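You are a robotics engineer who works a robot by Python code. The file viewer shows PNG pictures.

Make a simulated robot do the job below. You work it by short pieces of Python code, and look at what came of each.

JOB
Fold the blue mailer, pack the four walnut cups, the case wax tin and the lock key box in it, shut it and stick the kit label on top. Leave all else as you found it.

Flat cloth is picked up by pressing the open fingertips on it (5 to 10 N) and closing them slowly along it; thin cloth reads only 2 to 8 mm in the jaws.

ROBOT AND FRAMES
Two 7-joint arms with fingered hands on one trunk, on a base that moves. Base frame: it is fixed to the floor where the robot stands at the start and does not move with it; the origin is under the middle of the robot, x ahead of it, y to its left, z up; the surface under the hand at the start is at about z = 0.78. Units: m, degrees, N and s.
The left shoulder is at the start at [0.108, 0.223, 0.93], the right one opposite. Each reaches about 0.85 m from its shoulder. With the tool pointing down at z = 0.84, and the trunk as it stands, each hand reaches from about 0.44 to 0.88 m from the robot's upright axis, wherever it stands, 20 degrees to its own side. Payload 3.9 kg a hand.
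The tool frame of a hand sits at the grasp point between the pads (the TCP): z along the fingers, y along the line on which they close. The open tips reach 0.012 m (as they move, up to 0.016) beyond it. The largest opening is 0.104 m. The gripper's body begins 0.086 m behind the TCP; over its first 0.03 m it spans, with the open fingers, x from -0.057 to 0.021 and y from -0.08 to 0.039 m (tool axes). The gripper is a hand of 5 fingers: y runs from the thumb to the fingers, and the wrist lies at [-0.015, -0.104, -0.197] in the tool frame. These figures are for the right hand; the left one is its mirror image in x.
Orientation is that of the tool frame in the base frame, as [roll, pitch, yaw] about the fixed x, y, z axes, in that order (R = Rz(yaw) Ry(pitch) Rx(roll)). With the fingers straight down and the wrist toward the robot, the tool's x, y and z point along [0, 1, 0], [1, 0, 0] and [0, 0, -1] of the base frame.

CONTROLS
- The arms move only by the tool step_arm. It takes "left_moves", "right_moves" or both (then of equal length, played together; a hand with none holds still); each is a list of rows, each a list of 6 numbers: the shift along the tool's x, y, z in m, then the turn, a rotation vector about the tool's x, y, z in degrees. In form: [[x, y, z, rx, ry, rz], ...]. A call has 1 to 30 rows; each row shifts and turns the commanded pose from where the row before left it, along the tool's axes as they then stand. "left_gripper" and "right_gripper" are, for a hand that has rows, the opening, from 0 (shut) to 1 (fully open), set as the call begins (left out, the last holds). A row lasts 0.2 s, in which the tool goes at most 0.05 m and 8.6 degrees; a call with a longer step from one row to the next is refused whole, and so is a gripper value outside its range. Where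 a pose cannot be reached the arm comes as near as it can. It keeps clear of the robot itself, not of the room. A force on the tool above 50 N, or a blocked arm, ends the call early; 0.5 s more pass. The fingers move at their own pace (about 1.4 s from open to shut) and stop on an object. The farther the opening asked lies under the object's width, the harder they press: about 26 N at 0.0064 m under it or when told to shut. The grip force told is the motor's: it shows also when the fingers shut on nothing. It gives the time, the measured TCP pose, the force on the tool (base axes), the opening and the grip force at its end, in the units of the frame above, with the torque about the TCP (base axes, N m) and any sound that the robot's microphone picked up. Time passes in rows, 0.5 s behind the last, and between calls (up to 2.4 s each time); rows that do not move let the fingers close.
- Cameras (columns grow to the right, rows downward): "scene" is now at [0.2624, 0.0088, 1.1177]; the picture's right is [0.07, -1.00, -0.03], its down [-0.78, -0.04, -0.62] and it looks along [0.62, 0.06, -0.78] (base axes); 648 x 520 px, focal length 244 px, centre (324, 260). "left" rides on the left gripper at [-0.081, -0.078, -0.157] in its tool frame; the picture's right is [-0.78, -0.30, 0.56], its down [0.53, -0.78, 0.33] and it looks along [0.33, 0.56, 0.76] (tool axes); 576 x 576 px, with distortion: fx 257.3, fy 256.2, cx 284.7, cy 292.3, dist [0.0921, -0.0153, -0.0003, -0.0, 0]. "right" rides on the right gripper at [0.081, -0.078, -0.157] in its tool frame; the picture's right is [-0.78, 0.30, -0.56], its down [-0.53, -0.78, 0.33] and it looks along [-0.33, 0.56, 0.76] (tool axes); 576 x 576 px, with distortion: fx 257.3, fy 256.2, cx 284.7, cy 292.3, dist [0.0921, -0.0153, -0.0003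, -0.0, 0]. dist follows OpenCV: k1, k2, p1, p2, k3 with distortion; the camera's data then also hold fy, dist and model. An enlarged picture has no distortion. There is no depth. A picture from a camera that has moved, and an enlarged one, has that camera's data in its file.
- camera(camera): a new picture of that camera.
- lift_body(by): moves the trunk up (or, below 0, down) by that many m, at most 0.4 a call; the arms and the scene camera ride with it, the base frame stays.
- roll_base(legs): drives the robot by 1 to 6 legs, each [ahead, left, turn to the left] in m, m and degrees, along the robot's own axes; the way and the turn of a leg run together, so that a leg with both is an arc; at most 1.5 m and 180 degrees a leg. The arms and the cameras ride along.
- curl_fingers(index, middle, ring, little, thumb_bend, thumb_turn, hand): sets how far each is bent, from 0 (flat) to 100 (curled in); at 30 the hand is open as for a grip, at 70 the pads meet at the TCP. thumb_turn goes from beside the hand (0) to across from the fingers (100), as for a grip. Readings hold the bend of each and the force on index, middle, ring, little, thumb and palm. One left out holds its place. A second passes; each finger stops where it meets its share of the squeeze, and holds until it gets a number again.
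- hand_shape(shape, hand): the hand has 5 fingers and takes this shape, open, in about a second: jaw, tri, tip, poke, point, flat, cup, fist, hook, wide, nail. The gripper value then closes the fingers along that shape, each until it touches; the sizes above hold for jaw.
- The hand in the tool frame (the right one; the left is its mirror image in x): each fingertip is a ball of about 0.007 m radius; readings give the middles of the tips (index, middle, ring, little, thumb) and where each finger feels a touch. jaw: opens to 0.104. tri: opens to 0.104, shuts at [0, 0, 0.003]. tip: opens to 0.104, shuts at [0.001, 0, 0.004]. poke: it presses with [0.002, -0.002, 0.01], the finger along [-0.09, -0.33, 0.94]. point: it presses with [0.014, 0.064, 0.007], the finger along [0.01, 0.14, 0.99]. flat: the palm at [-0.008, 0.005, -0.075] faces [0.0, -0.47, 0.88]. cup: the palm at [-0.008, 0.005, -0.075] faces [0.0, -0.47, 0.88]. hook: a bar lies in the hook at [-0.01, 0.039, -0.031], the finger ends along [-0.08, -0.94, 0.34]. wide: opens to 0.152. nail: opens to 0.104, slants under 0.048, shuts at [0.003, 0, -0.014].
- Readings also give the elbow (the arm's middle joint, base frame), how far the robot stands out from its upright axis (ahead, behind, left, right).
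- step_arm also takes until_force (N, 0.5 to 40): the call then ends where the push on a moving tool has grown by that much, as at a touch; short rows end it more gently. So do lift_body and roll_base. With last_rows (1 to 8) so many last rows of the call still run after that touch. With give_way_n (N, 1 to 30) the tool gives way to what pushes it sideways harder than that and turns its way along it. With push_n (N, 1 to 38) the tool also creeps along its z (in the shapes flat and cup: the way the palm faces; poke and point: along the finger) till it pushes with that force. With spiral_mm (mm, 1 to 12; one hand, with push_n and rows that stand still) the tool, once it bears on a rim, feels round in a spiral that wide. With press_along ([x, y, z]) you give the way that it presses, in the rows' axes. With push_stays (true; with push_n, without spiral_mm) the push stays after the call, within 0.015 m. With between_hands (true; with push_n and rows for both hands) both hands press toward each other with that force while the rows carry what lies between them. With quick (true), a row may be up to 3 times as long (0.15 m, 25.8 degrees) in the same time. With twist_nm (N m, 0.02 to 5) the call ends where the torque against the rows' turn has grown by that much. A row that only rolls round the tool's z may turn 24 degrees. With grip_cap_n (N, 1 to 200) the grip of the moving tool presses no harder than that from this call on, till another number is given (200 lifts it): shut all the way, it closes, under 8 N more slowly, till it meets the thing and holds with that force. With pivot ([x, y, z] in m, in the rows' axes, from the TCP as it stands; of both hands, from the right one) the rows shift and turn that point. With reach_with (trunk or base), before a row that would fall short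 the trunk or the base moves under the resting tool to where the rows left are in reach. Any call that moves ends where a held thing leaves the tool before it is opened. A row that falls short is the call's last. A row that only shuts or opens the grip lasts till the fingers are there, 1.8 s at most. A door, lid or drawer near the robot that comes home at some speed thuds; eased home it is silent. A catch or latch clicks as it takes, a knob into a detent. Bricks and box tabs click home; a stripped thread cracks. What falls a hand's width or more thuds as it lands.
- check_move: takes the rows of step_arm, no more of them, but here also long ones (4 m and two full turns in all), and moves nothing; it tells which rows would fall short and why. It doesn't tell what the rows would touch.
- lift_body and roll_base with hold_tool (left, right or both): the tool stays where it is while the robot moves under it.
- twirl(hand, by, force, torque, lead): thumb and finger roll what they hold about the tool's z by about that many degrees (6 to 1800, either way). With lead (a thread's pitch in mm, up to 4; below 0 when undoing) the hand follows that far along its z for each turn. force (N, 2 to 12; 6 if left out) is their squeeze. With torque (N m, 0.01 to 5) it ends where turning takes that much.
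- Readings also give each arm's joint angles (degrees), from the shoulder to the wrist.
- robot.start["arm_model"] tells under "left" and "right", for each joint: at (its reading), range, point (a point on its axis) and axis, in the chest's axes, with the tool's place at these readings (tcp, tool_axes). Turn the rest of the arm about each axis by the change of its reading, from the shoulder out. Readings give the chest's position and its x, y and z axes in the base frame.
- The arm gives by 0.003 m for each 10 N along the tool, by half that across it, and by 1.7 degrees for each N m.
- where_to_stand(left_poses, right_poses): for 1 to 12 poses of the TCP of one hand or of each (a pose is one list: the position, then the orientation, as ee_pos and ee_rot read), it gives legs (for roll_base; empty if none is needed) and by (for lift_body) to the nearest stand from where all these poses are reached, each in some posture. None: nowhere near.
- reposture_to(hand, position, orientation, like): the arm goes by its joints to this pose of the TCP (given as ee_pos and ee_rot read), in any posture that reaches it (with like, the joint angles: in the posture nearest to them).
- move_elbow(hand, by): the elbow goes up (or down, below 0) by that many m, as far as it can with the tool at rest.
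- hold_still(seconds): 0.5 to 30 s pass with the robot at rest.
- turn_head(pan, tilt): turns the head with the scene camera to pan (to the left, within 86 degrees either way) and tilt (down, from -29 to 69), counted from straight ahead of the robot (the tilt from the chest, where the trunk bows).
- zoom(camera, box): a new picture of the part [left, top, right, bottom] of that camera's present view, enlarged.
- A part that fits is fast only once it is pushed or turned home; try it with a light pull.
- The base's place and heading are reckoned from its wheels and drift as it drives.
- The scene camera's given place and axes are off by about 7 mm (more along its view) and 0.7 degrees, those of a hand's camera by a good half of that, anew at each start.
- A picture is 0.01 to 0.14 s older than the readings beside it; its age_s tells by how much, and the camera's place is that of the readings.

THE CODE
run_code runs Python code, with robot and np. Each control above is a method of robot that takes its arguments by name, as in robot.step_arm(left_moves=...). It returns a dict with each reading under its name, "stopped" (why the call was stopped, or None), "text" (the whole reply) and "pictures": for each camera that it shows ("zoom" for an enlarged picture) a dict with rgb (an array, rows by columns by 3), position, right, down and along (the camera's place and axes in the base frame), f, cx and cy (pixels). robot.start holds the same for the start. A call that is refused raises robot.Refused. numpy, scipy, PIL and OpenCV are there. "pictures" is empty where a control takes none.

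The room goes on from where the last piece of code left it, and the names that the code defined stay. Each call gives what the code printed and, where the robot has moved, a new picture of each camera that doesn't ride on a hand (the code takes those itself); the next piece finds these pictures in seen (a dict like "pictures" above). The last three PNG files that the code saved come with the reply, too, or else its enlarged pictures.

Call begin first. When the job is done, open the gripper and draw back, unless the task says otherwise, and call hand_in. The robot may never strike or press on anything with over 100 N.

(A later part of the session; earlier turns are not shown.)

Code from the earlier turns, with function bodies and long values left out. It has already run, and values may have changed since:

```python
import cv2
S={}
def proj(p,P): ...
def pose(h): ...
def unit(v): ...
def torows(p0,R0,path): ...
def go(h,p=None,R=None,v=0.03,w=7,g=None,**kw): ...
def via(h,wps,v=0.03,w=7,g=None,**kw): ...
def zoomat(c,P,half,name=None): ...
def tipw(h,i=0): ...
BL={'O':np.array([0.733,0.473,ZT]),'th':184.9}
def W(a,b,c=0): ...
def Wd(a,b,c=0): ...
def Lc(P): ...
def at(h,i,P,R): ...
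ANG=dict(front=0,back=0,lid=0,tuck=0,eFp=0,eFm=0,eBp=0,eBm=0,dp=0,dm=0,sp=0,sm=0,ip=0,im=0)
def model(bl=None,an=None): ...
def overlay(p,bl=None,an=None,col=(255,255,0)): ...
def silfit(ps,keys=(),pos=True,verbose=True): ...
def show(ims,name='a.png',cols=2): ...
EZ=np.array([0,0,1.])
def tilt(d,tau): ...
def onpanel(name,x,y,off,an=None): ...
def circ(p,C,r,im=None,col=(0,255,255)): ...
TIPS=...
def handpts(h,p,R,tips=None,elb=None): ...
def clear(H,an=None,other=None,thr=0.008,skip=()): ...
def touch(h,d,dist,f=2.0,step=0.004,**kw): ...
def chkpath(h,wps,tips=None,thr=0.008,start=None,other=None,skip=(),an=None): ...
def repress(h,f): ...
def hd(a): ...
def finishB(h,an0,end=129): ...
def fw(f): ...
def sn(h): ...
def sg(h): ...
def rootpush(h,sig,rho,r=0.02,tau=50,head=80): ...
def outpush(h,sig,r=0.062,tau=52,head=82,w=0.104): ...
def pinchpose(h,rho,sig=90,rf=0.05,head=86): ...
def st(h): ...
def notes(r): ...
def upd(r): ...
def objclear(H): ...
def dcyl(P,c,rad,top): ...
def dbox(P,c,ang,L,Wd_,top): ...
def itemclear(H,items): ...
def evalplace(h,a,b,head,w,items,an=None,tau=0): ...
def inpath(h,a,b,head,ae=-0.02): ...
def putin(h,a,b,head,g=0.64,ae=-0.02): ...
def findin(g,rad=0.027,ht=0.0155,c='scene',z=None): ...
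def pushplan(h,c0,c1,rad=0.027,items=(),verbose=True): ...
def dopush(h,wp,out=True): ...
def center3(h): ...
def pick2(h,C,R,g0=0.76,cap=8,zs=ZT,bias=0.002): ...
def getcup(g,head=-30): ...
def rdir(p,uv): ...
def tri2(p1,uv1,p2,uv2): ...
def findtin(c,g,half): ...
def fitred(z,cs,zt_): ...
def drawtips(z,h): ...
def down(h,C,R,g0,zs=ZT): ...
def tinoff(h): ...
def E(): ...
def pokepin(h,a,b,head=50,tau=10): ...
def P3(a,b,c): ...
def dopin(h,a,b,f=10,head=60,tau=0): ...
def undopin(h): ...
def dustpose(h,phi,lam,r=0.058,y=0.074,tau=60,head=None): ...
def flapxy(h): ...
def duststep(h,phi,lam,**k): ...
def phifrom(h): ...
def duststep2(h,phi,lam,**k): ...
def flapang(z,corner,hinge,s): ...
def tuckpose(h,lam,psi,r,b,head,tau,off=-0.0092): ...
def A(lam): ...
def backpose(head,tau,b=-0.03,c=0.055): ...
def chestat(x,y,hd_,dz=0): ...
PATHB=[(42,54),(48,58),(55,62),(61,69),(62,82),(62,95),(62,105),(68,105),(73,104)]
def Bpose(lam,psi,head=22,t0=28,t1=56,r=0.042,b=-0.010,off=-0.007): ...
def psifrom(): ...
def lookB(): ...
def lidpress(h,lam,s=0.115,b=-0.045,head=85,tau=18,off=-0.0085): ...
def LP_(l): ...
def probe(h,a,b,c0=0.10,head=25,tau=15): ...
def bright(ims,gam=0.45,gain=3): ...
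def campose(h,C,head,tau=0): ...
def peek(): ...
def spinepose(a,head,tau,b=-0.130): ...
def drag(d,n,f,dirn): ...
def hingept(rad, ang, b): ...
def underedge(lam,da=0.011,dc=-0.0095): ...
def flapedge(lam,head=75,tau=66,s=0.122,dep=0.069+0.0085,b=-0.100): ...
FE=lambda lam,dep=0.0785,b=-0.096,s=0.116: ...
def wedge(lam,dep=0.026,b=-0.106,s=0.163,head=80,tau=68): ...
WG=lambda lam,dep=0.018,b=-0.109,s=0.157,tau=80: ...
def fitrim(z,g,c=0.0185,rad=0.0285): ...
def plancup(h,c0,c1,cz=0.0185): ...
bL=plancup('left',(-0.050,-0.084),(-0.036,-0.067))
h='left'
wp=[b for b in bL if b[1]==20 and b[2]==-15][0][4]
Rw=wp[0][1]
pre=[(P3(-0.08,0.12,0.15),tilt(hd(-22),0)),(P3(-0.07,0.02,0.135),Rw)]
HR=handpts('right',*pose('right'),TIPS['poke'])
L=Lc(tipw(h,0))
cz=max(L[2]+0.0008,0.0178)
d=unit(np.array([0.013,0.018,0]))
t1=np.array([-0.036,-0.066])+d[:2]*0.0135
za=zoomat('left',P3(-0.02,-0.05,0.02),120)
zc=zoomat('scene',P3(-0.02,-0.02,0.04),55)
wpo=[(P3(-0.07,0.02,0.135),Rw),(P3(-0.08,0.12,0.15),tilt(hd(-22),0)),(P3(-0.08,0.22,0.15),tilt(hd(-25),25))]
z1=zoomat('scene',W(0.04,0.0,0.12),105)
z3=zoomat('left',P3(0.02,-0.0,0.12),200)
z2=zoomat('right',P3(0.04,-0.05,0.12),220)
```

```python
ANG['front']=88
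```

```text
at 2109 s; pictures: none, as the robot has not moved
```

```python
for head,tau in ((60,0),(40,0),(20,0),(40,-10),(20,-10)):
    p_,R_=pokepin('left',0.006,0.047,head,tau); H_=handpts('left',p_,R_,TIPS['poke'])
    c={k:v for k,v in clear(H_,None,None,0.02).items() if not (k.endswith('bottom') or k.endswith('table'))}
    pr,Rr,an=dustpose('right',130,-3); HR=handpts('right',pr,Rr,TIPS['poke'])
    print(head,tau,c,clear(H_,None,HR,0.0)['hands'],round(itemclear(H_,[('cup',-0.039,0.066),('cup',0.052,0.082)])*1000),robot.check_move(left_moves=torows(*pose('left'),[(p_,R_)]))['text'][:22])
wp=[dustpose('right',phi,-3)[:2] for phi in (60,75,90,105,120,130)]
print(robot.check_move(right_moves=torows(*pose('right'),wp))['text'][:200])
for phi in (70,90,110,130):
    pr,Rr,an=dustpose('right',phi,-3); print(phi,np.round(Lc(pr),3),clear(handpts('right',pr,Rr,TIPS['poke']),an,None,0.008))
```

```text
60 0 {'palm/lid': 19, 'palm/dp': -9, 'wrist/dp': -4} (103, 'f0p', 'f0d') 6 every row is in reach

40 0 {'palm/dp': 8, 'wrist/dp': 18} (107, 'f0p', 'f0d') 5 every row is in reach

20 0 {'palm/dp': 18} (114, 'palm', 'f0d') 5 every row is in reach

40 -10 {'palm/back': 15, 'f3p/back': 17, 'palm/lid': 9, 'f2p/lid': 17, 'f3p/lid': 13, 'palm/dp': 4, 'wrist/dp': 9} (99, 'f0p', 'f0d') 9 every row is in reach

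20 -10 {'palm/back': 20, 'palm/lid': 15, 'f1p/lid': 20, 'f2p/lid': 19, 'palm/dp': 12} (104, 'cam', 'f0p') 9 every row is in reach

every row is in reach
right fingertips at the last pose, as now bent (base frame): [[0.633, 0.434, 0.938], [0.615, 0.391, 0.958], [0.623, 0.375, 0.96], [0.628, 0.362, 0.961], [0.606, 0.404, 0.956]]
70 [ 0.041 -0.152  0.158] {'f0d/dm': -2}
90 [ 0.035 -0.133  0.159] {'f0d/dm': -2}
110 [ 0.035 -0.113  0.159] {'f0d/dm': -2}
130 [ 0.041 -0.094  0.158] {'f0d/dm': -2}
at 2109 s; pictures: scene
```

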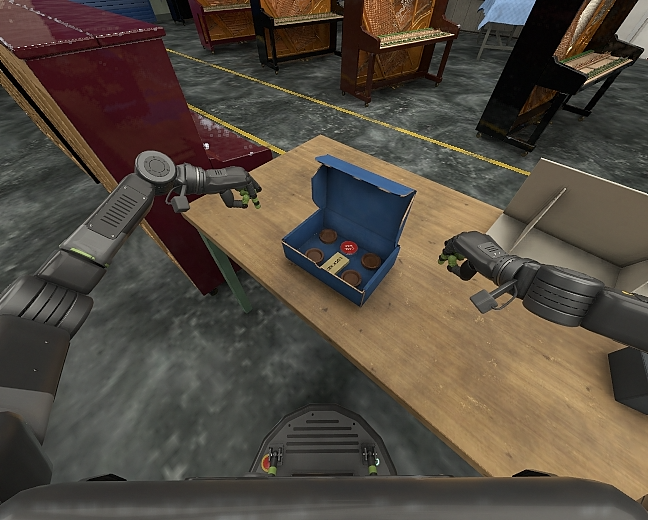

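```python
h='left'
p_,R_=pokepin('left',0.010,0.046,20,-3)
wp=[(P3(-0.06,0.14,0.135),R_),(P3(-0.035,0.05,0.125),R_),(P3(-0.01,0.047,0.07),R_),(p_+[0,0,0.03],R_),(p_+[0,0,0.007],R_)]
print(chkpath(h,wp,tips=TIPS['poke'],thr=0.012,skip=[('f0d','bottom'),('f0d','table')]))
via(h,wp[:3],quiet=True,v=0.025,until_force=5); via(h,wp[3:4],v=0.01,quiet=True,until_force=5)
za=zoomat('left',P3(0.0,0.046,0.01),90); o=circ(za,P3(0.010,0.046,0.003),0.007)
via(h,wp[4:],v=0.006,quiet=True,until_force=3); touch(h,[0,0,-1],0.015,2.0,0.002,quiet=True); repress(h,10); st(h)
zc=zoomat('scene',P3(-0.0,0.0,0.08),80); zb=zoomat('left',P3(0.0,0.046,0.01),90)
show([o,zb['rgb'],zc['rgb']],'a.png',2)
```

```text
{'palm/dp': 10}
left t=2123.7 pos=[0.6112, 0.5742, 0.7938] err=[2.  0.3 6.7]mm 0.1deg F=[-0.2, -0.8, 0.2] w=0.0 ff=[0.1, 0.0, 0.0, 0.1, 0.0, 0.1] touch=None
  NOTE: ["stopped in row 6 (left hand): the force on the tool changed by as much as was asked; the commanded pose now lies on the row's line, as far along as the tool got"]
[0.6, 1.0, 9.5]
 thumb [0.0085 0.0428 0.0539] idx [0.0101 0.0447 0.0107] mid [0.0122 0.0555 0.06  ] w 0.0 [9.7, 0.0, 0.1, 0.0, 0.1, 0.0] [0.6, 1.0, 9.5] other [0.1, -0.5, 0.1]
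at 2126 s; pictures: scene, a.png
```

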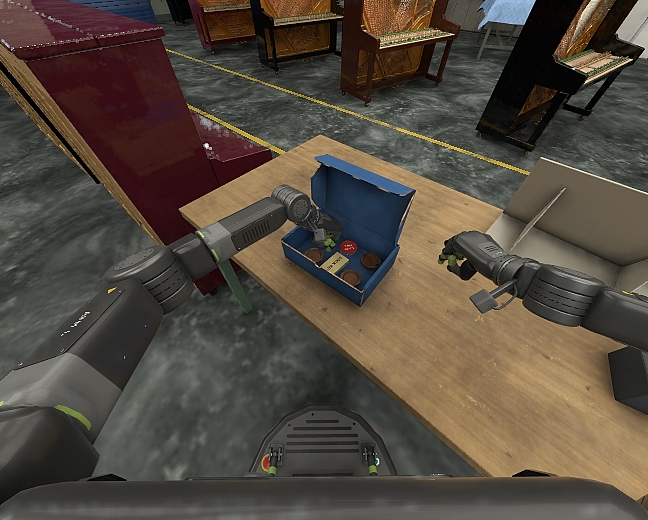

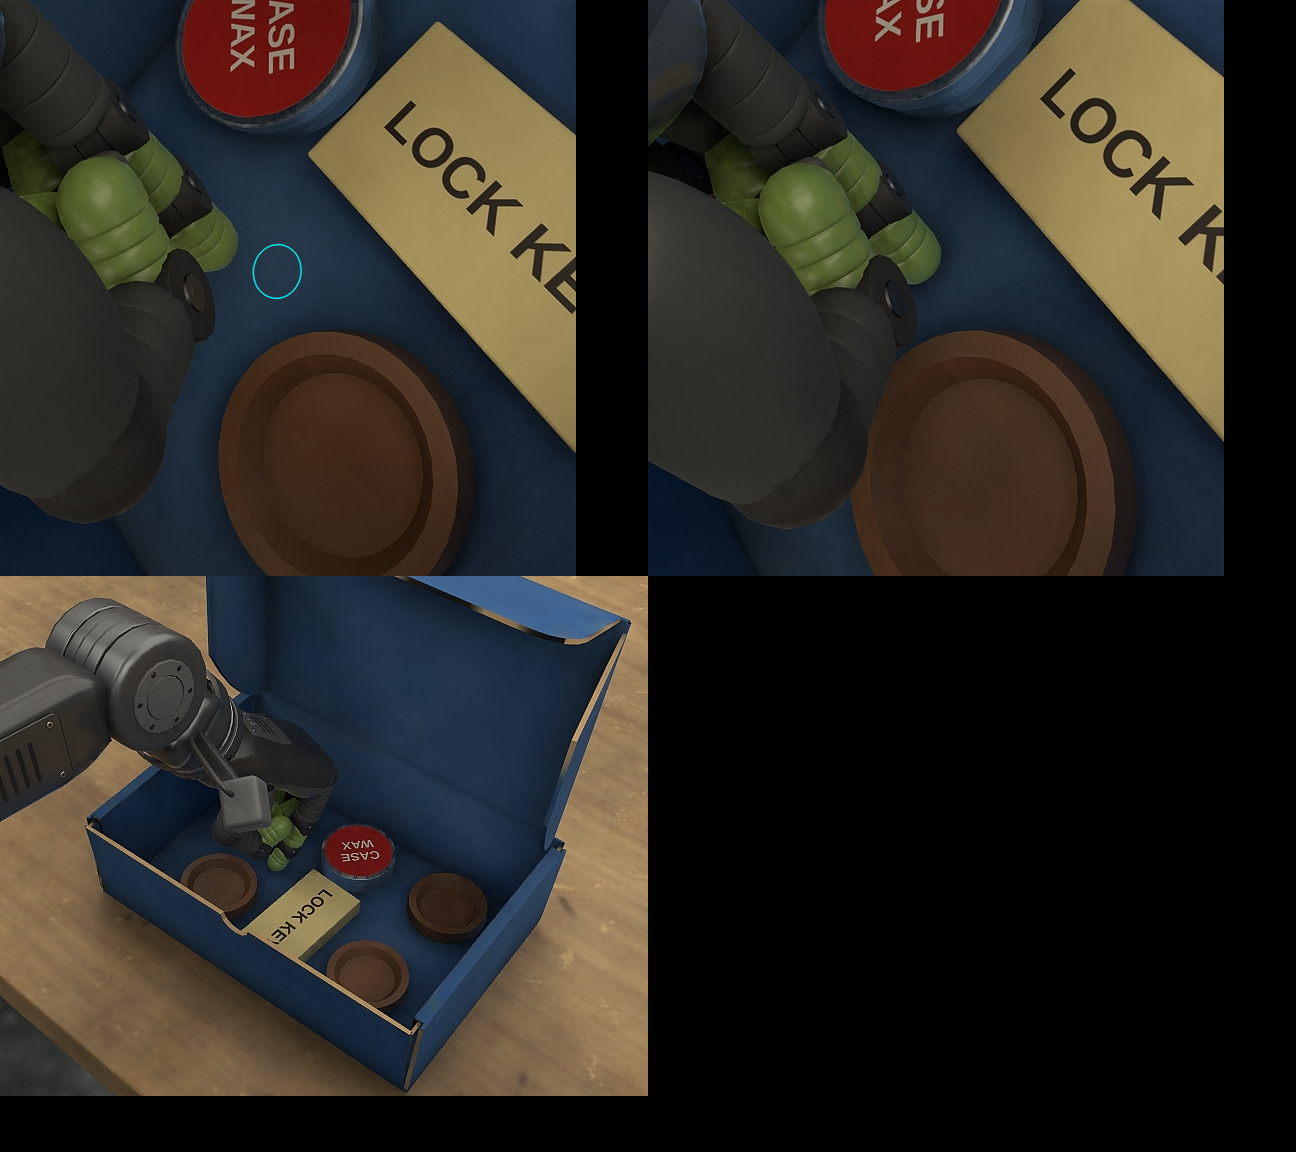

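```python
h='right'
DP=lambda phi,lam=-3: dustpose('right',phi,lam)[:2]
p0,R0=DP(62)
pre=[(p0+Wd(0,-0.03,0),R0),(p0,R0)]
print(chkpath(h,pre,tips=TIPS['poke'],thr=0.012))
via(h,pre,v=0.025,quiet=True,until_force=4)
via(h,[DP(f) for f in (75,90,105)],v=0.008,quiet=True,until_force=6,ok=True); st(h)
z1=zoomat('scene',W(0.04,0.0,0.12),105); ANG['dm']=105; silfit([z1],('lid',),False)
lam=ANG['lid']
via(h,[DP(f,lam) for f in (114,122)],v=0.008,quiet=True,until_force=6,ok=True); st(h)
z1=zoomat('scene',W(0.04,0.0,0.12),105); ANG['dm']=122; o1=overlay(z1)
via(h,[DP(f,lam) for f in (105,90,75,60)],v=0.012,quiet=True); p,R=pose(h); go(h,p+Wd(0,-0.03,0),R,quiet=True)
z1=zoomat('scene',W(0.04,0.0,0.12),105); z3=zoomat('left',P3(0.05,-0.12,0.15),150); z2=zoomat('right',P3(0.04,-0.10,0.14),180)
ANG['dm']=92; silfit([z1,z2,z3],('lid','dm'),False)
show([o1,overlay(z1),overlay(z2),overlay(z3)],'a.png',2)
```

```text
{}
 thumb [ 0.0147 -0.1479  0.1771] idx [ 0.0323 -0.1125  0.1571] mid [ 0.0262 -0.1586  0.1794] w 0.0 [0.5, 0.0, 0.0, 0.1, 0.0, 0.0] [0.3, -0.5, 0.0] other [1.2, -0.5, 8.9]
O [0.5964 0.5259 0.78  ] th 356.72 {'lid': np.float64(-2.6)}
 thumb [ 0.0133 -0.13    0.1773] idx [ 0.0358 -0.0975  0.1573] mid [ 0.0232 -0.1422  0.1797] w 0.0 [0.7, 0.1, 0.0, 0.1, 0.0, 0.1] [-0.6, -1.9, -0.3] other [2.2, -0.3, 9.2]
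O [0.5964 0.5259 0.78  ] th 356.72 {'lid': np.float64(-3.1), 'dm': np.float64(100.3)}
at 2139 s; pictures: scene, a.png
```

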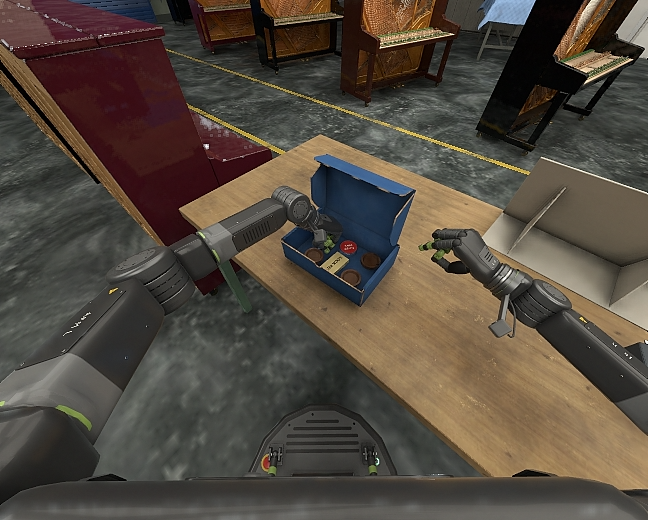

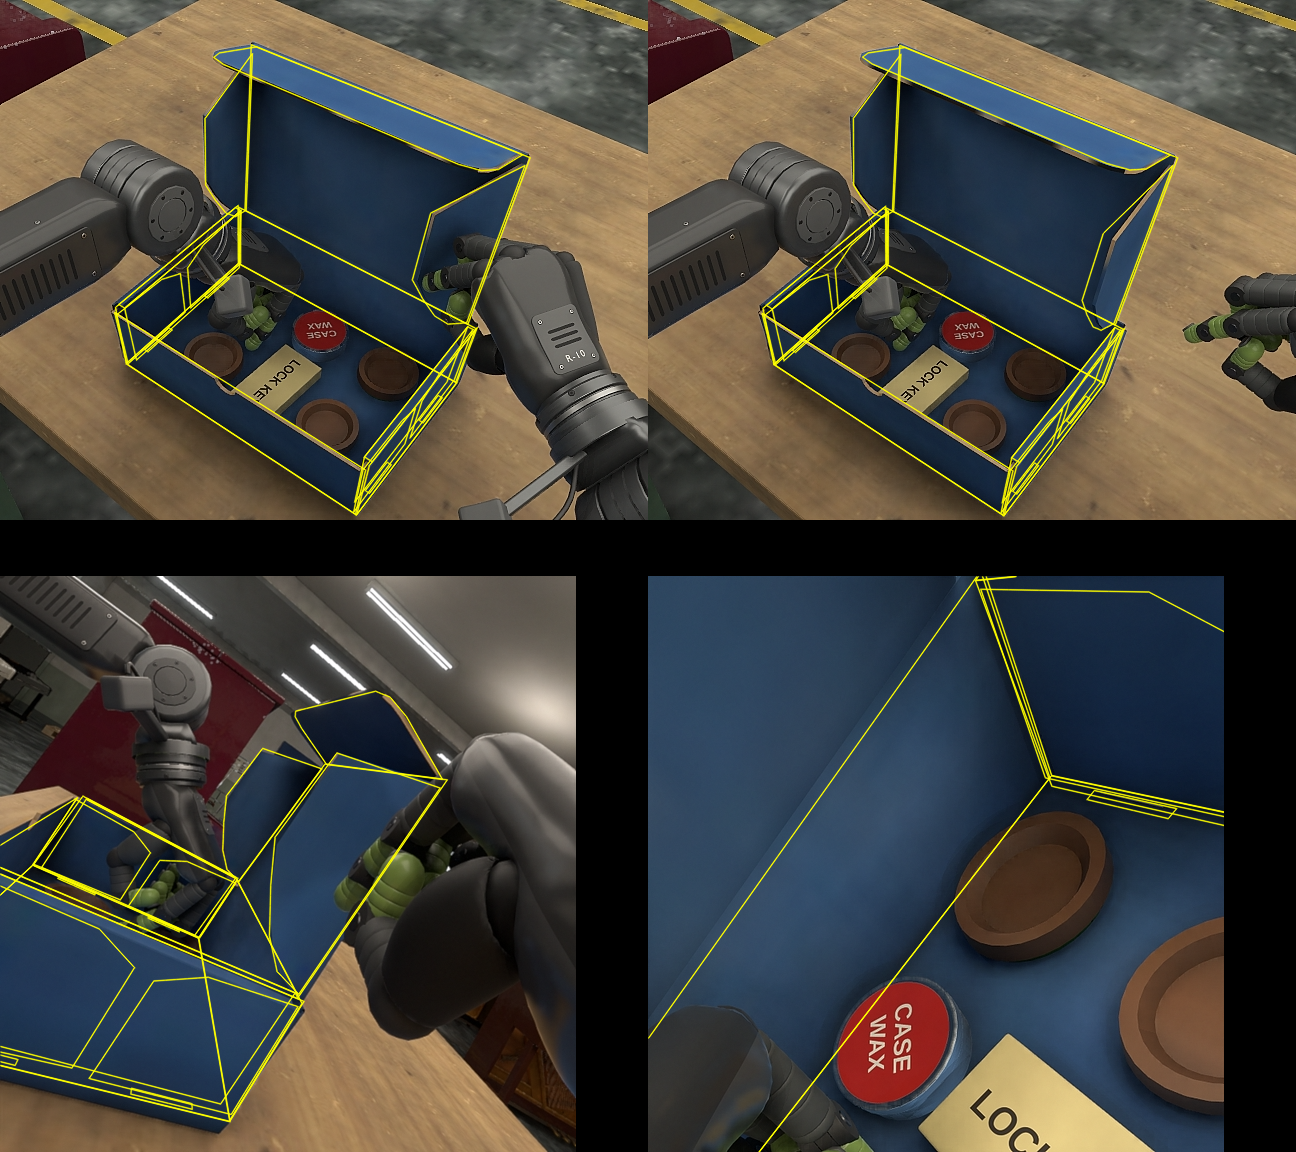

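```python
ANG['dm']=93
C_=model(None,ANG)[0]['dm'][5]
zc=zoomat('scene',P3(0.03,-0.115,0.16),50); o=np.ascontiguousarray(zc['rgb'].copy())
for a_,col in ((88,(255,0,0)),(93,(255,255,0)),(98,(0,255,255))):
    cv2.polylines(o,[np.round(proj(zc,model(None,dict(ANG,dm=a_))[0]['dm'])*8).astype(np.int32)],True,col,1,cv2.LINE_AA,3)
zd=zoomat('scene',P3(0.03,0.115,0.16),50); o2=np.ascontiguousarray(zd['rgb'].copy())
for a_,col in ((88,(255,0,0)),(93,(255,255,0)),(98,(0,255,255))):
    cv2.polylines(o2,[np.round(proj(zd,model(None,dict(ANG,dp=a_))[0]['dp'])*8).astype(np.int32)],True,col,1,cv2.LINE_AA,3)
show([o,o2],'a.png',2)
```

```text
at 2139 s; pictures: a.png
```

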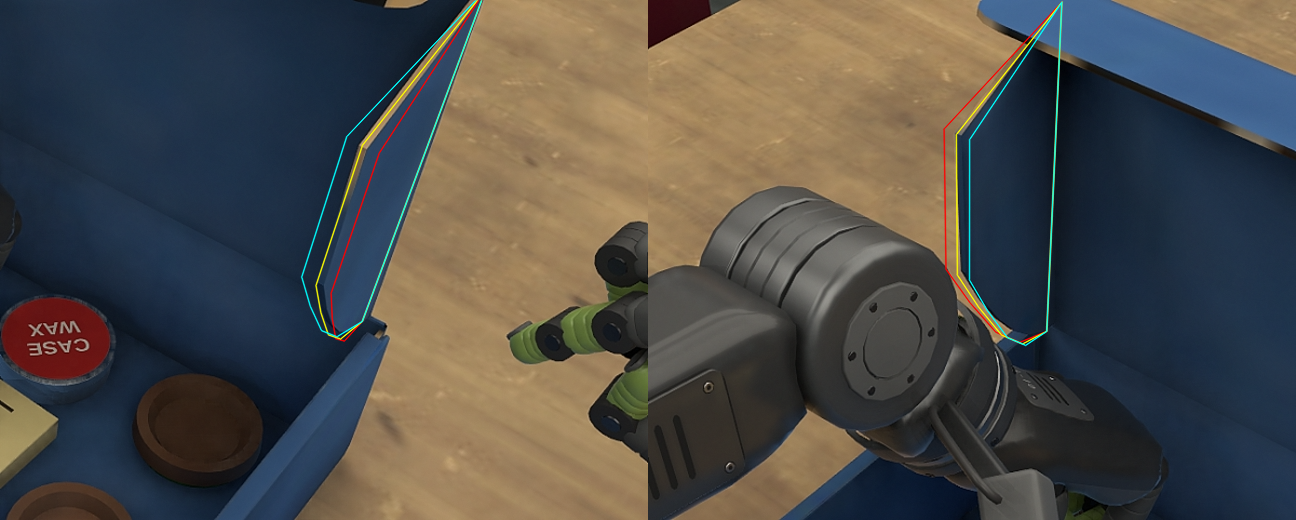

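```python
via(h,[DP(70),DP(85)],v=0.02,quiet=True,until_force=4)
via(h,[DP(f) for f in (100,114,127)],v=0.01,quiet=True,until_force=6,ok=True); st(h)
via(h,[DP(f) for f in (110,95,80,60)],v=0.012,quiet=True); p,R=pose(h); go(h,p+Wd(0,-0.03,0),R,quiet=True)
p,R=pose('left'); 
wpo=[(p+[0,0,0.03],R),(P3(-0.012,0.047,0.07),R),(P3(-0.04,0.05,0.125),R),(P3(-0.065,0.14,0.135),R),(P3(-0.08,0.22,0.15),tilt(hd(-25),20))]
via('left',wpo[:1],v=0.008,quiet=True); via('left',wpo[1:],v=0.025,quiet=True,until_force=5)
z1=zoomat('scene',W(0.04,0.0,0.12),105); z3=zoomat('left',P3(0.02,-0.0,0.12),200); z2=zoomat('right',P3(0.04,-0.10,0.14),200)
ANG['dm']=95; silfit([z1,z2,z3],('lid','tuck'),True)
zc=zoomat('scene',P3(0.03,-0.115,0.16),50); o=np.ascontiguousarray(zc['rgb'].copy())
for a_,col in ((88,(255,0,0)),(93,(255,255,0)),(98,(0,255,255))):
    cv2.polylines(o,[np.round(proj(zc,model(None,dict(ANG,dm=a_))[0]['dm'])*8).astype(np.int32)],True,col,1,cv2.LINE_AA,3)
show([o,overlay(z1)],'a.png',2)
for hh_ in ('left','right'):
  for head in (0,20,40,60,85):
    out=[]
    for lam in (-3,15,35,55):
        p_,R_,an=tuckpose(hh_,lam,ANG['tuck'],0.012,(0.04 if hh_=='left' else -0.04),head,np.interp(lam,[0,55],[-15,15]))
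        c=clear(handpts(hh_,p_,R_,TIPS['poke']),an,None,0.01); out.append({k:v for k,v in c.items() if not k.startswith('f0d')})
        out.append(robot.check_move(**{hh_+'_moves':torows(*pose(hh_),[(p_,R_)])})['text'][:9])
    print(hh_,head,out)
```

```text
thumb [ 0.016  -0.125   0.1762] idx [ 0.0349 -0.0972  0.1524] mid [ 0.0255 -0.1374  0.1786] w 0.0 [0.9, 0.1, 0.1, 0.0, 0.1, 0.0] [0.2, -1.2, 0.7] other [2.1, 0.5, 10.1]
O [0.5966 0.525  0.78  ] th 356.54 {'lid': np.float64(-3.8), 'tuck': np.float64(73.7)}
left 0 [{}, 'left hand', {}, 'every row', {}, 'every row', {}, 'every row']
left 20 [{}, 'left hand', {}, 'every row', {}, 'every row', {}, 'every row']
left 40 [{}, 'left hand', {}, 'every row', {}, 'every row', {}, 'every row']
left 60 [{}, 'left hand', {}, 'every row', {}, 'every row', {}, 'every row']
left 85 [{}, 'left hand', {}, 'left hand', {}, 'every row', {}, 'every row']
right 0 [{}, 'every row', {}, 'every row', {}, 'every row', {}, 'right han']
right 20 [{}, 'every row', {}, 'every row', {}, 'every row', {}, 'every row']
right 40 [{}, 'every row', {}, 'every row', {}, 'every row', {}, 'every row']
right 60 [{}, 'every row', {}, 'every row', {}, 'every row', {}, 'every row']
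right 85 [{}, 'every row', {}, 'every row', {}, 'every row', {}, 'every row']
at 2162 s; pictures: scene, a.png
```

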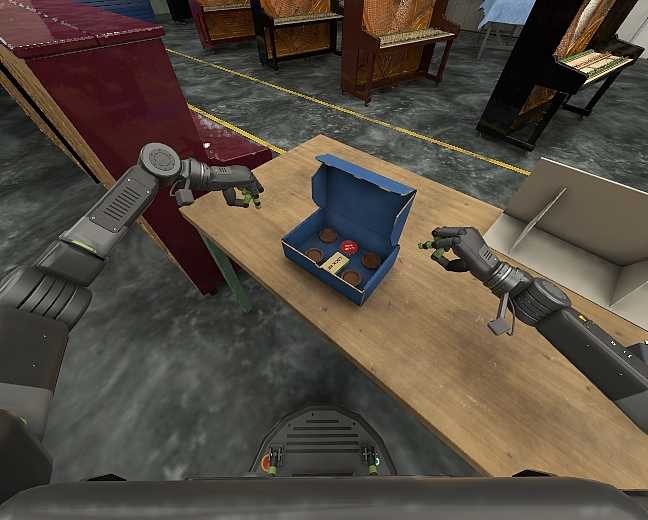

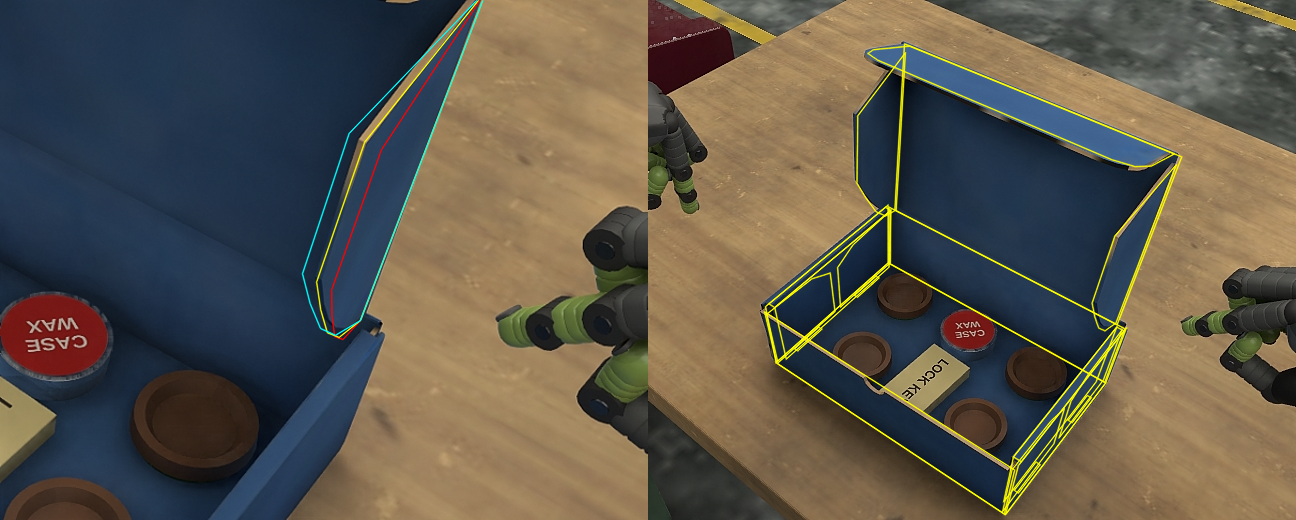

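```python
ANG['dm']=93.5
for head in (60,90,110,130):
  for tau in (0,20,45):
    out=[]; wp=[]
    for lam in (-8,10,30,50,62):
        p_,R_=lidpress('right',lam,0.150,-0.075,head,tau); wp.append((p_,R_))
        c=clear(handpts('right',p_,R_,TIPS['poke']),{'lid':lam},None,0.012); c={k:v for k,v in c.items() if not k.startswith('f0d')}
        out.append((min(c.values()),min(c,key=c.get)) if c else None)
    print(head,tau,out,robot.check_move(right_moves=torows(*pose('right'),wp))['text'][:60].replace('\n',' '))
```

```text
60 0 [(-12, 'th1/tuck'), (-6, 'th1/tuck'), (0, 'th1/lid'), (7, 'th1/lid'), (11, 'th1/lid')] every row is in reach right fingertips at the last pose, as 
60 20 [(-11, 'th1/tuck'), (-11, 'th1/tuck'), (-8, 'th1/lid'), (-2, 'th1/lid'), (2, 'th1/lid')] every row is in reach right fingertips at the last pose, as 
60 45 [(-8, 'thd/tuck'), (-9, 'thd/tuck'), (-12, 'th1/tuck'), (-12, 'th1/tuck'), (-10, 'th1/lid')] every row is in reach right fingertips at the last pose, as 
90 0 [(-8, 'th1/tuck'), (-2, 'th1/lid'), (4, 'th1/lid'), (11, 'th1/lid'), None] every row is in reach right fingertips at the last pose, as 
90 20 [(-12, 'th1/lid'), (-6, 'th1/lid'), (0, 'th1/lid'), (5, 'th1/lid'), (8, 'th1/lid')] every row is in reach right fingertips at the last pose, as 
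90 45 [(-11, 'th1/lid'), (-8, 'th1/lid'), (-6, 'th1/lid'), (-4, 'th1/lid'), (-3, 'th1/lid')] every row is in reach right fingertips at the last pose, as 
110 0 [(-3, 'th1/lid'), (3, 'th1/lid'), (9, 'th1/lid'), None, None] every row is in reach right fingertips at the last pose, as 
110 20 [(-3, 'th1/lid'), (3, 'th1/lid'), (7, 'th1/lid'), (11, 'th1/lid'), (12, 'th1/lid')] every row is in reach right fingertips at the last pose, as 
110 45 [(1, 'th1/lid'), (2, 'th1/lid'), (3, 'th1/lid'), (2, 'th1/lid'), (2, 'th1/lid')] every row is in reach right fingertips at the last pose, as 
130 0 [(2, 'th1/lid'), (8, 'th1/lid'), None, None, None] every row is in reach right fingertips at the last pose, as 
130 20 [(6, 'th1/lid'), (11, 'th1/lid'), None, None, None] every row is in reach right fingertips at the last pose, as 
130 45 [(10, 'th1/lid'), (12, 'th1/lid'), (11, 'th1/lid'), (9, 'th1/lid'), (6, 'th1/lid')] every row is in reach right fingertips at the last pose, as
at 2162 s; pictures: scene
```

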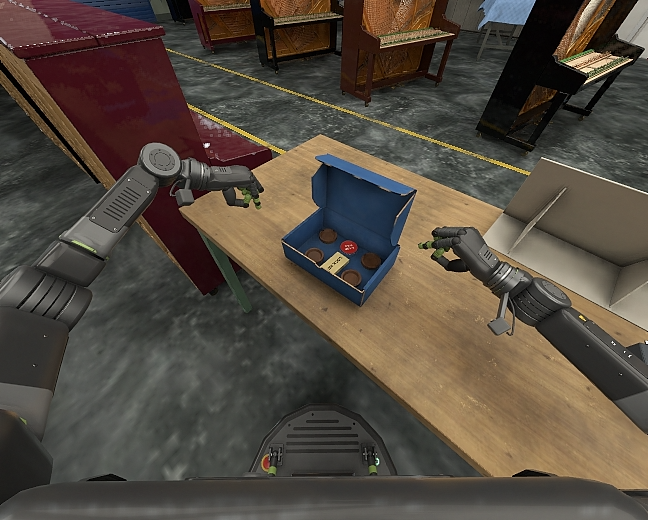

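```python
h='right'
LP=lambda lam,s=0.148,b=-0.06,head=125,tau=40,off=-0.0085: lidpress('right',lam,s,b,head,tau,off)
p0,R0=LP(-12)
pre=[(P3(0.10,-0.21,0.20),tilt(hd(105),50)),(P3(0.135,-0.16,0.225),R0),(p0,R0)]
print(chkpath(h,pre,tips=TIPS['poke'],thr=0.012), p0+R0@np.array([-0.015,-0.104,-0.197]))
via(h,pre,v=0.025,quiet=True,until_force=4); print(S['right_elbow'])
via(h,[LP(l) for l in (-4,4,12,20)],v=0.008,quiet=True,until_force=3,ok=True); st(h)
z1=zoomat('scene',W(0.02,0.0,0.12),105); z3=zoomat('left',P3(0.02,-0.0,0.12),200)
ANG['lid']=20; silfit([z1,z3],('lid',),True)
show([overlay(z1),overlay(z3)],'a.png',2)
```

```text
{} [0.84291554 0.28859197 1.08974059]
[0.5904, 0.1163, 1.0627]
 thumb [ 0.0582 -0.0892  0.2548] idx [ 0.0441 -0.0618  0.2227] mid [ 0.0727 -0.0845  0.259 ] w 0.0 [0.6, 0.1, 0.1, 0.0, 0.0, 0.0] [-0.5, 0.0, -0.1] other [-0.5, -0.5, 0.4]
O [0.5967 0.5263 0.78  ] th 356.27 {'lid': np.float64(20.5)}
at 2176 s; pictures: scene, a.png
```

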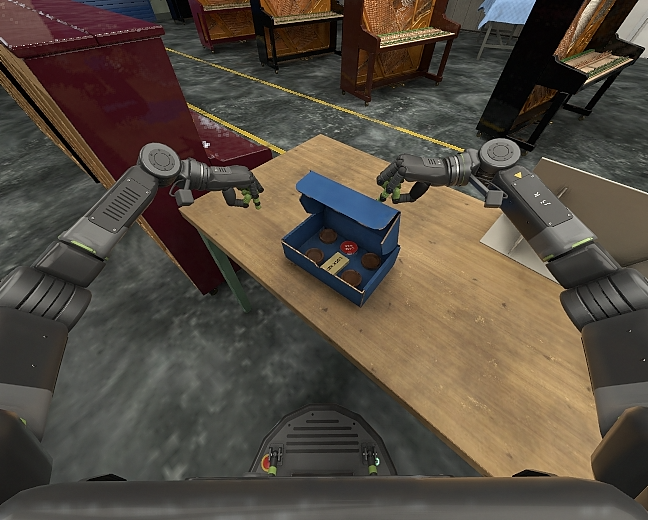

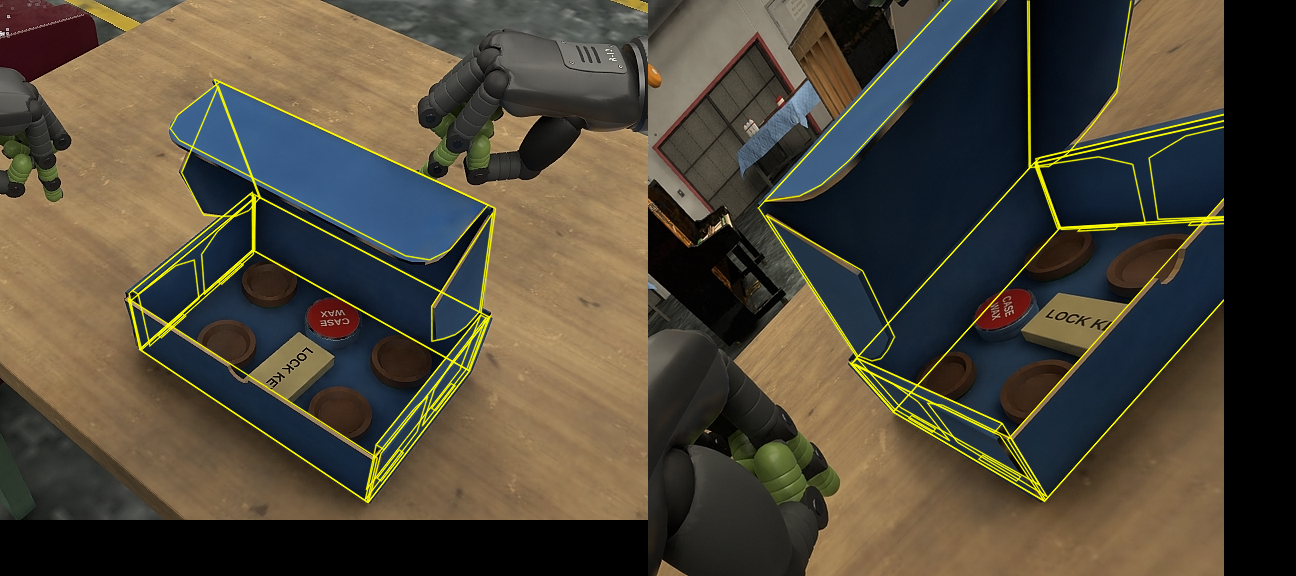

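```python
LP=lambda lam,s=0.148,b=-0.06,head=125,tau=None,off=-0.0085: lidpress('right',lam,s,b,head,np.interp(lam,[20,60],[40,22]) if tau is None else tau,off)
via(h,[LP(l) for l in (26,32,38)],v=0.008,quiet=True,until_force=2.5,ok=True); st(h)
via(h,[LP(l) for l in (44,50,56,61)],v=0.008,quiet=True,until_force=2.5,ok=True); st(h)
z1=zoomat('scene',W(0.0,0.0,0.09),90); z3=zoomat('left',P3(0.0,-0.0,0.10),200)
ANG['lid']=60; silfit([z1,z3],('lid','tuck'),True)
show([overlay(z1),overlay(z3)],'a.png',2); print(np.round(Lc(onpanel('tuck',0.071,0,0)),4))
```

```text
thumb [ 0.0142 -0.0812  0.2383] idx [ 0.003  -0.0592  0.2024] mid [ 0.0284 -0.0761  0.243 ] w 0.0 [1.1, 0.0, 0.1, 0.0, 0.1, 0.0] [0.3, 0.1, 0.8] other [0.5, 1.2, -0.7]
 thumb [-0.0298 -0.0792  0.1987] idx [-0.0377 -0.0604  0.1597] mid [-0.0161 -0.0734  0.204 ] w 0.0 [1.4, 0.0, 0.1, 0.1, 0.0, 0.1] [1.7, 0.7, 1.2] other [0.9, -0.4, 0.3]
O [0.5954 0.5256 0.78  ] th 356.24 {'lid': np.float64(60.0), 'tuck': np.float64(64.1)}
[-0.1168  0.      0.124 ]
at 2181 s; pictures: scene, a.png
```

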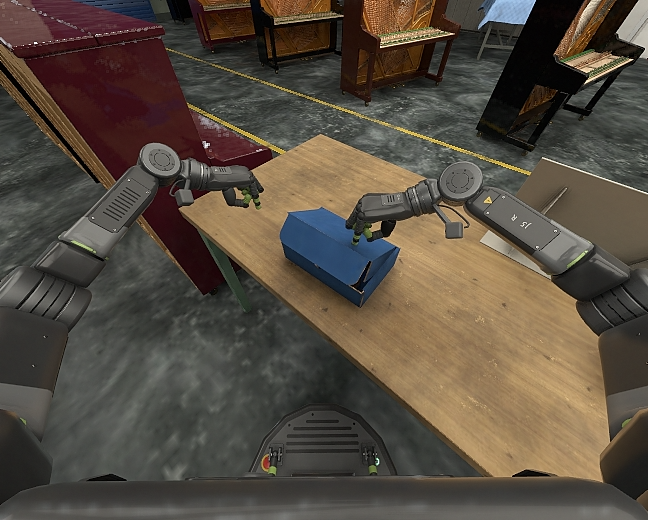

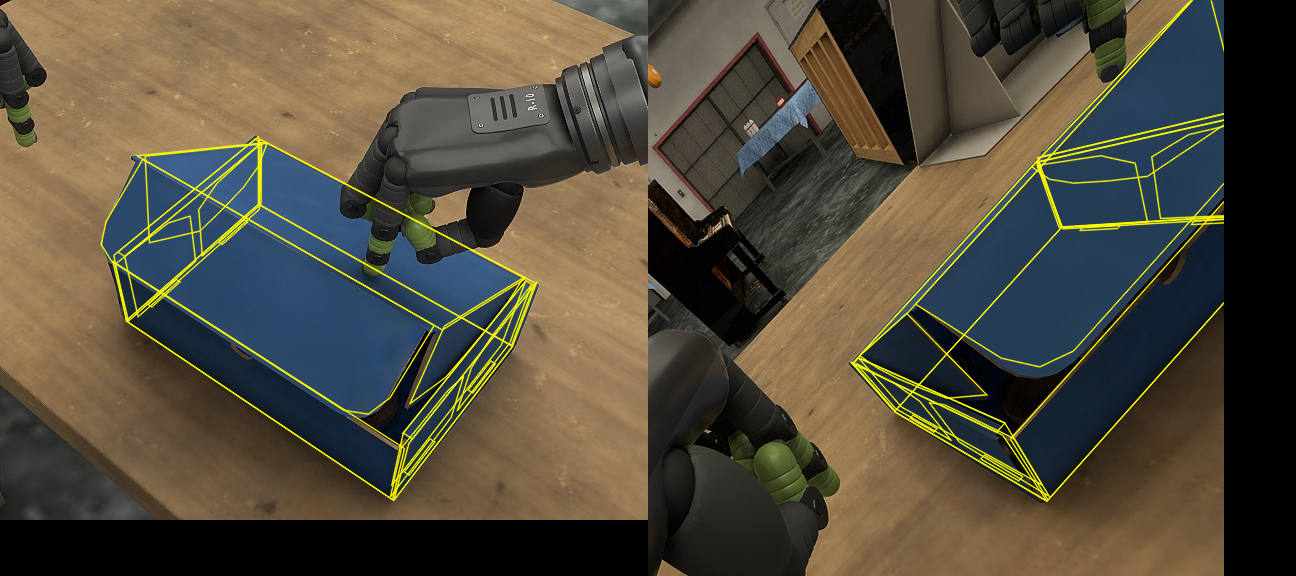

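```python
ANG['tuck']=69
BP=lambda lam,psi,r=0.050,off=-0.0085: Bpose(lam,psi,r=r,b=0.003,off=off)
HR=handpts('right',*pose('right'),TIPS['poke'])
for lam,psi in ((60,58),(60,70),(60,90),(60,107),(65,106),(69,104)):
    p_,R_,an=BP(lam,psi); print(lam,psi,np.round(Lc(onpanel('tuck',0.071,0,0,an)),4),np.round(Lc(p_),3),clear(handpts('left',p_,R_,TIPS['poke']),an,HR,0.008))
p0,R0,_=BP(60,52)
pre=[(P3(-0.11,0.12,0.185),R0),(p0+[0,0,0.015],R0),(p0,R0)]
print(chkpath('left',pre,tips=TIPS['poke'],thr=0.012,other=HR))
print(robot.check_move(left_moves=torows(*pose('left'),pre+[BP(60,x)[:2] for x in (70,90,107)]+[BP(69,104)[:2]]))['text'][:200])
```

```text
60 58 [-0.1207  0.      0.1307] [-0.107  0.006  0.151] {'f0d/tuck': -3, 'hands': (66, 'f1p', 'f1p')}
60 70 [-0.1124  0.      0.1184] [-0.103  0.006  0.141] {'f0d/tuck': -3, 'hands': (68, 'f1p', 'f1p')}
60 90 [-0.0935 -0.      0.1025] [-0.092  0.006  0.127] {'f0d/tuck': -3, 'hands': (70, 'f1p', 'f1p')}
60 107 [-0.074  -0.      0.0948] [-0.079  0.006  0.119] {'f0d/tuck': -3, 'hands': (70, 'f1p', 'f1p')}
65 106 [-0.0759  0.      0.0809] [-0.083  0.006  0.105] {'f0d/tuck': -3, 'hands': (79, 'f1p', 'f0d')}
69 104 [-0.078  -0.      0.0697] [-0.086  0.006  0.094] {'f0d/front': 6, 'f0d/tuck': -3, 'hands': (82, 'f1p', 'f0d')}
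{'hands': 65, 'f0d/tuck': 12}
every row is in reach
left fingertips at the last pose, as now bent (base frame): [[0.51, 0.534, 0.872], [0.476, 0.563, 0.899], [0.476, 0.581, 0.901], [0.476, 0.595, 0.904], [0.475, 0.548, 0.896]]
at 2181 s; pictures: scene
```

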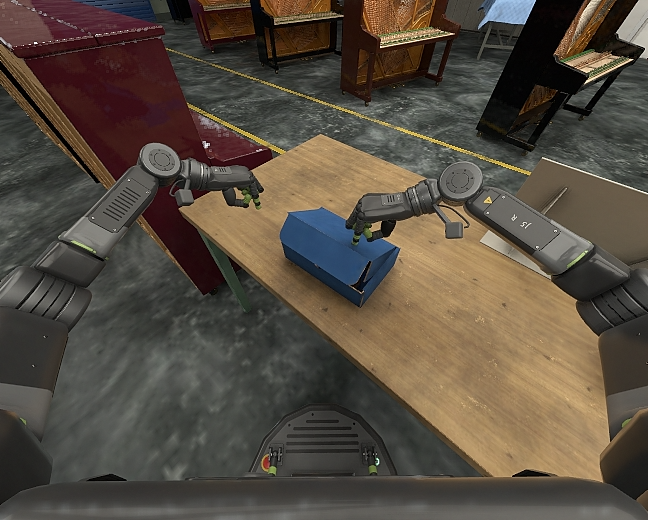

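```python
via('left',pre,v=0.025,quiet=True,until_force=4)
via('left',[BP(60,x)[:2] for x in (66,78,92)],v=0.006,quiet=True,until_force=6,ok=True); st('left'); st('right')
z1=zoomat('scene',W(-0.02,0.0,0.09),85); z2=zoomat('right',P3(-0.04,-0.03,0.10),200)
ANG['tuck']=92; silfit([z1],('lid',),True); print(psifrom())
show([overlay(z1),overlay(z2)],'a.png',2); print(np.round(Lc(onpanel('tuck',0.071,0,0)),4))
```

```text
thumb [-0.1222  0.0129  0.1538] idx [-0.09    0.0041  0.1253] mid [-0.1221  0.0271  0.1571] w 0.0 [1.8, 0.0, 0.1, 0.1, 0.0, 0.1] [-1.0, 0.4, 0.9] other [0.3, 0.2, -0.6]
 thumb [-0.0287 -0.0785  0.1986] idx [-0.0366 -0.0615  0.1576] mid [-0.015  -0.0726  0.2039] w 0.0 [0.0, 0.0, 0.0, 0.1, 0.1, 0.0] [0.3, 0.2, -0.6] other [-1.0, 0.4, 0.9]
O [0.5945 0.5249 0.78  ] th 355.67 {'lid': np.float64(60.3)}
(np.float64(90.10100069923762), np.float64(0.04868151145363957))
[-0.0914 -0.      0.1002]
at 2194 s; pictures: scene, a.png
```

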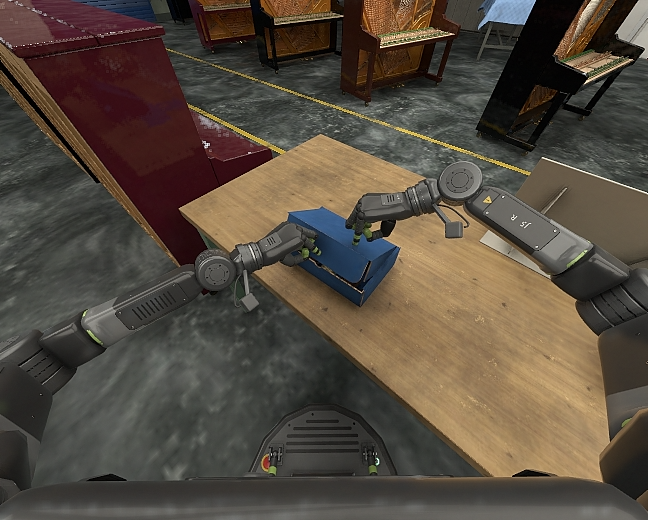

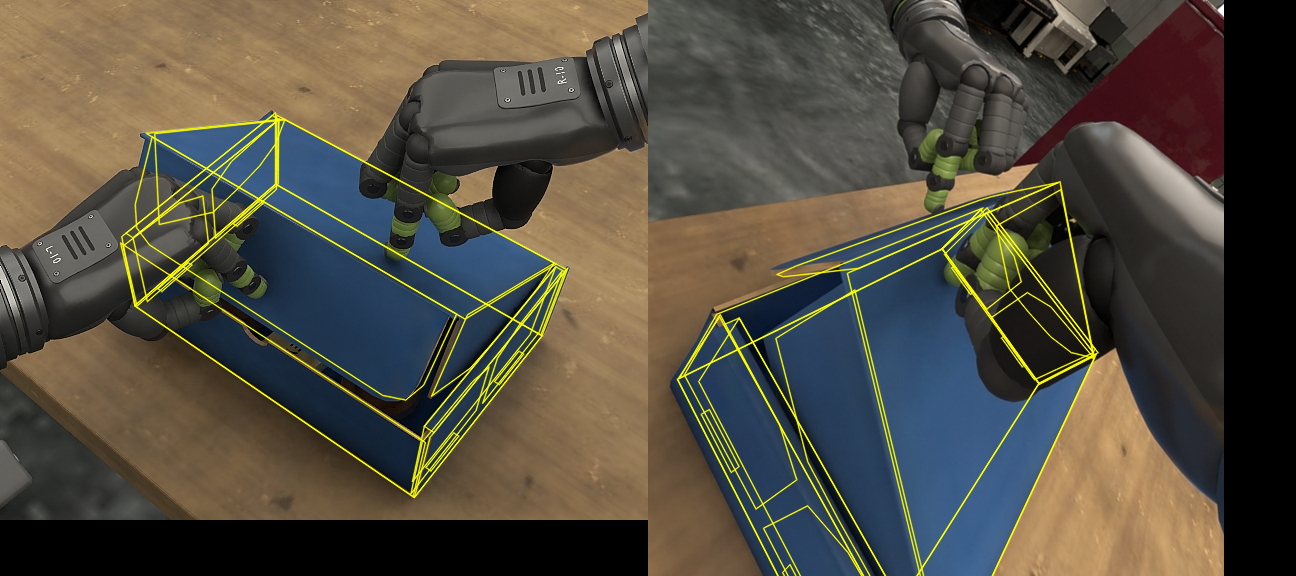

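```python
BL['O']=np.array([0.5954,0.5256,0.78]); BL['th']=356.2
via('left',[BP(61,x)[:2] for x in (98,106)],v=0.005,quiet=True,until_force=6,ok=True); st('left'); st('right')
z1=zoomat('scene',W(-0.02,0.0,0.09),85); z2=zoomat('right',P3(-0.08,-0.08,0.09),90); z3=zoomat('left',P3(-0.08,-0.03,0.09),150)
ANG['tuck']=105; silfit([z1],('lid',),True); ANG['tuck']=psifrom()[0]; print(psifrom())
show([overlay(z1),z2['rgb'],overlay(z3),overlay(z2)],'a.png',2); print(np.round(Lc(onpanel('tuck',0.071,0,0)),4))
```

```text
thumb [-0.1142  0.0111  0.1402] idx [-0.0778  0.0005  0.1181] mid [-0.1143  0.0253  0.143 ] w 0.0 [1.7, 0.0, 0.0, 0.0, 0.1, 0.1] [-1.2, 0.7, 0.3] other [0.1, 0.4, 0.0]
 thumb [-0.0285 -0.0788  0.1988] idx [-0.0361 -0.0617  0.1592] mid [-0.0148 -0.0729  0.2041] w 0.0 [0.2, 0.0, 0.0, 0.0, 0.0, 0.0] [0.1, 0.4, 0.0] other [-1.2, 0.7, 0.3]
O [0.607 0.523 0.78 ] th 355.37 {'lid': np.float64(62.2)}
(np.float64(91.96956650026928), np.float64(0.04935535843158302))
[-0.092  -0.      0.0946]
at 2195 s; pictures: scene, a.png
```

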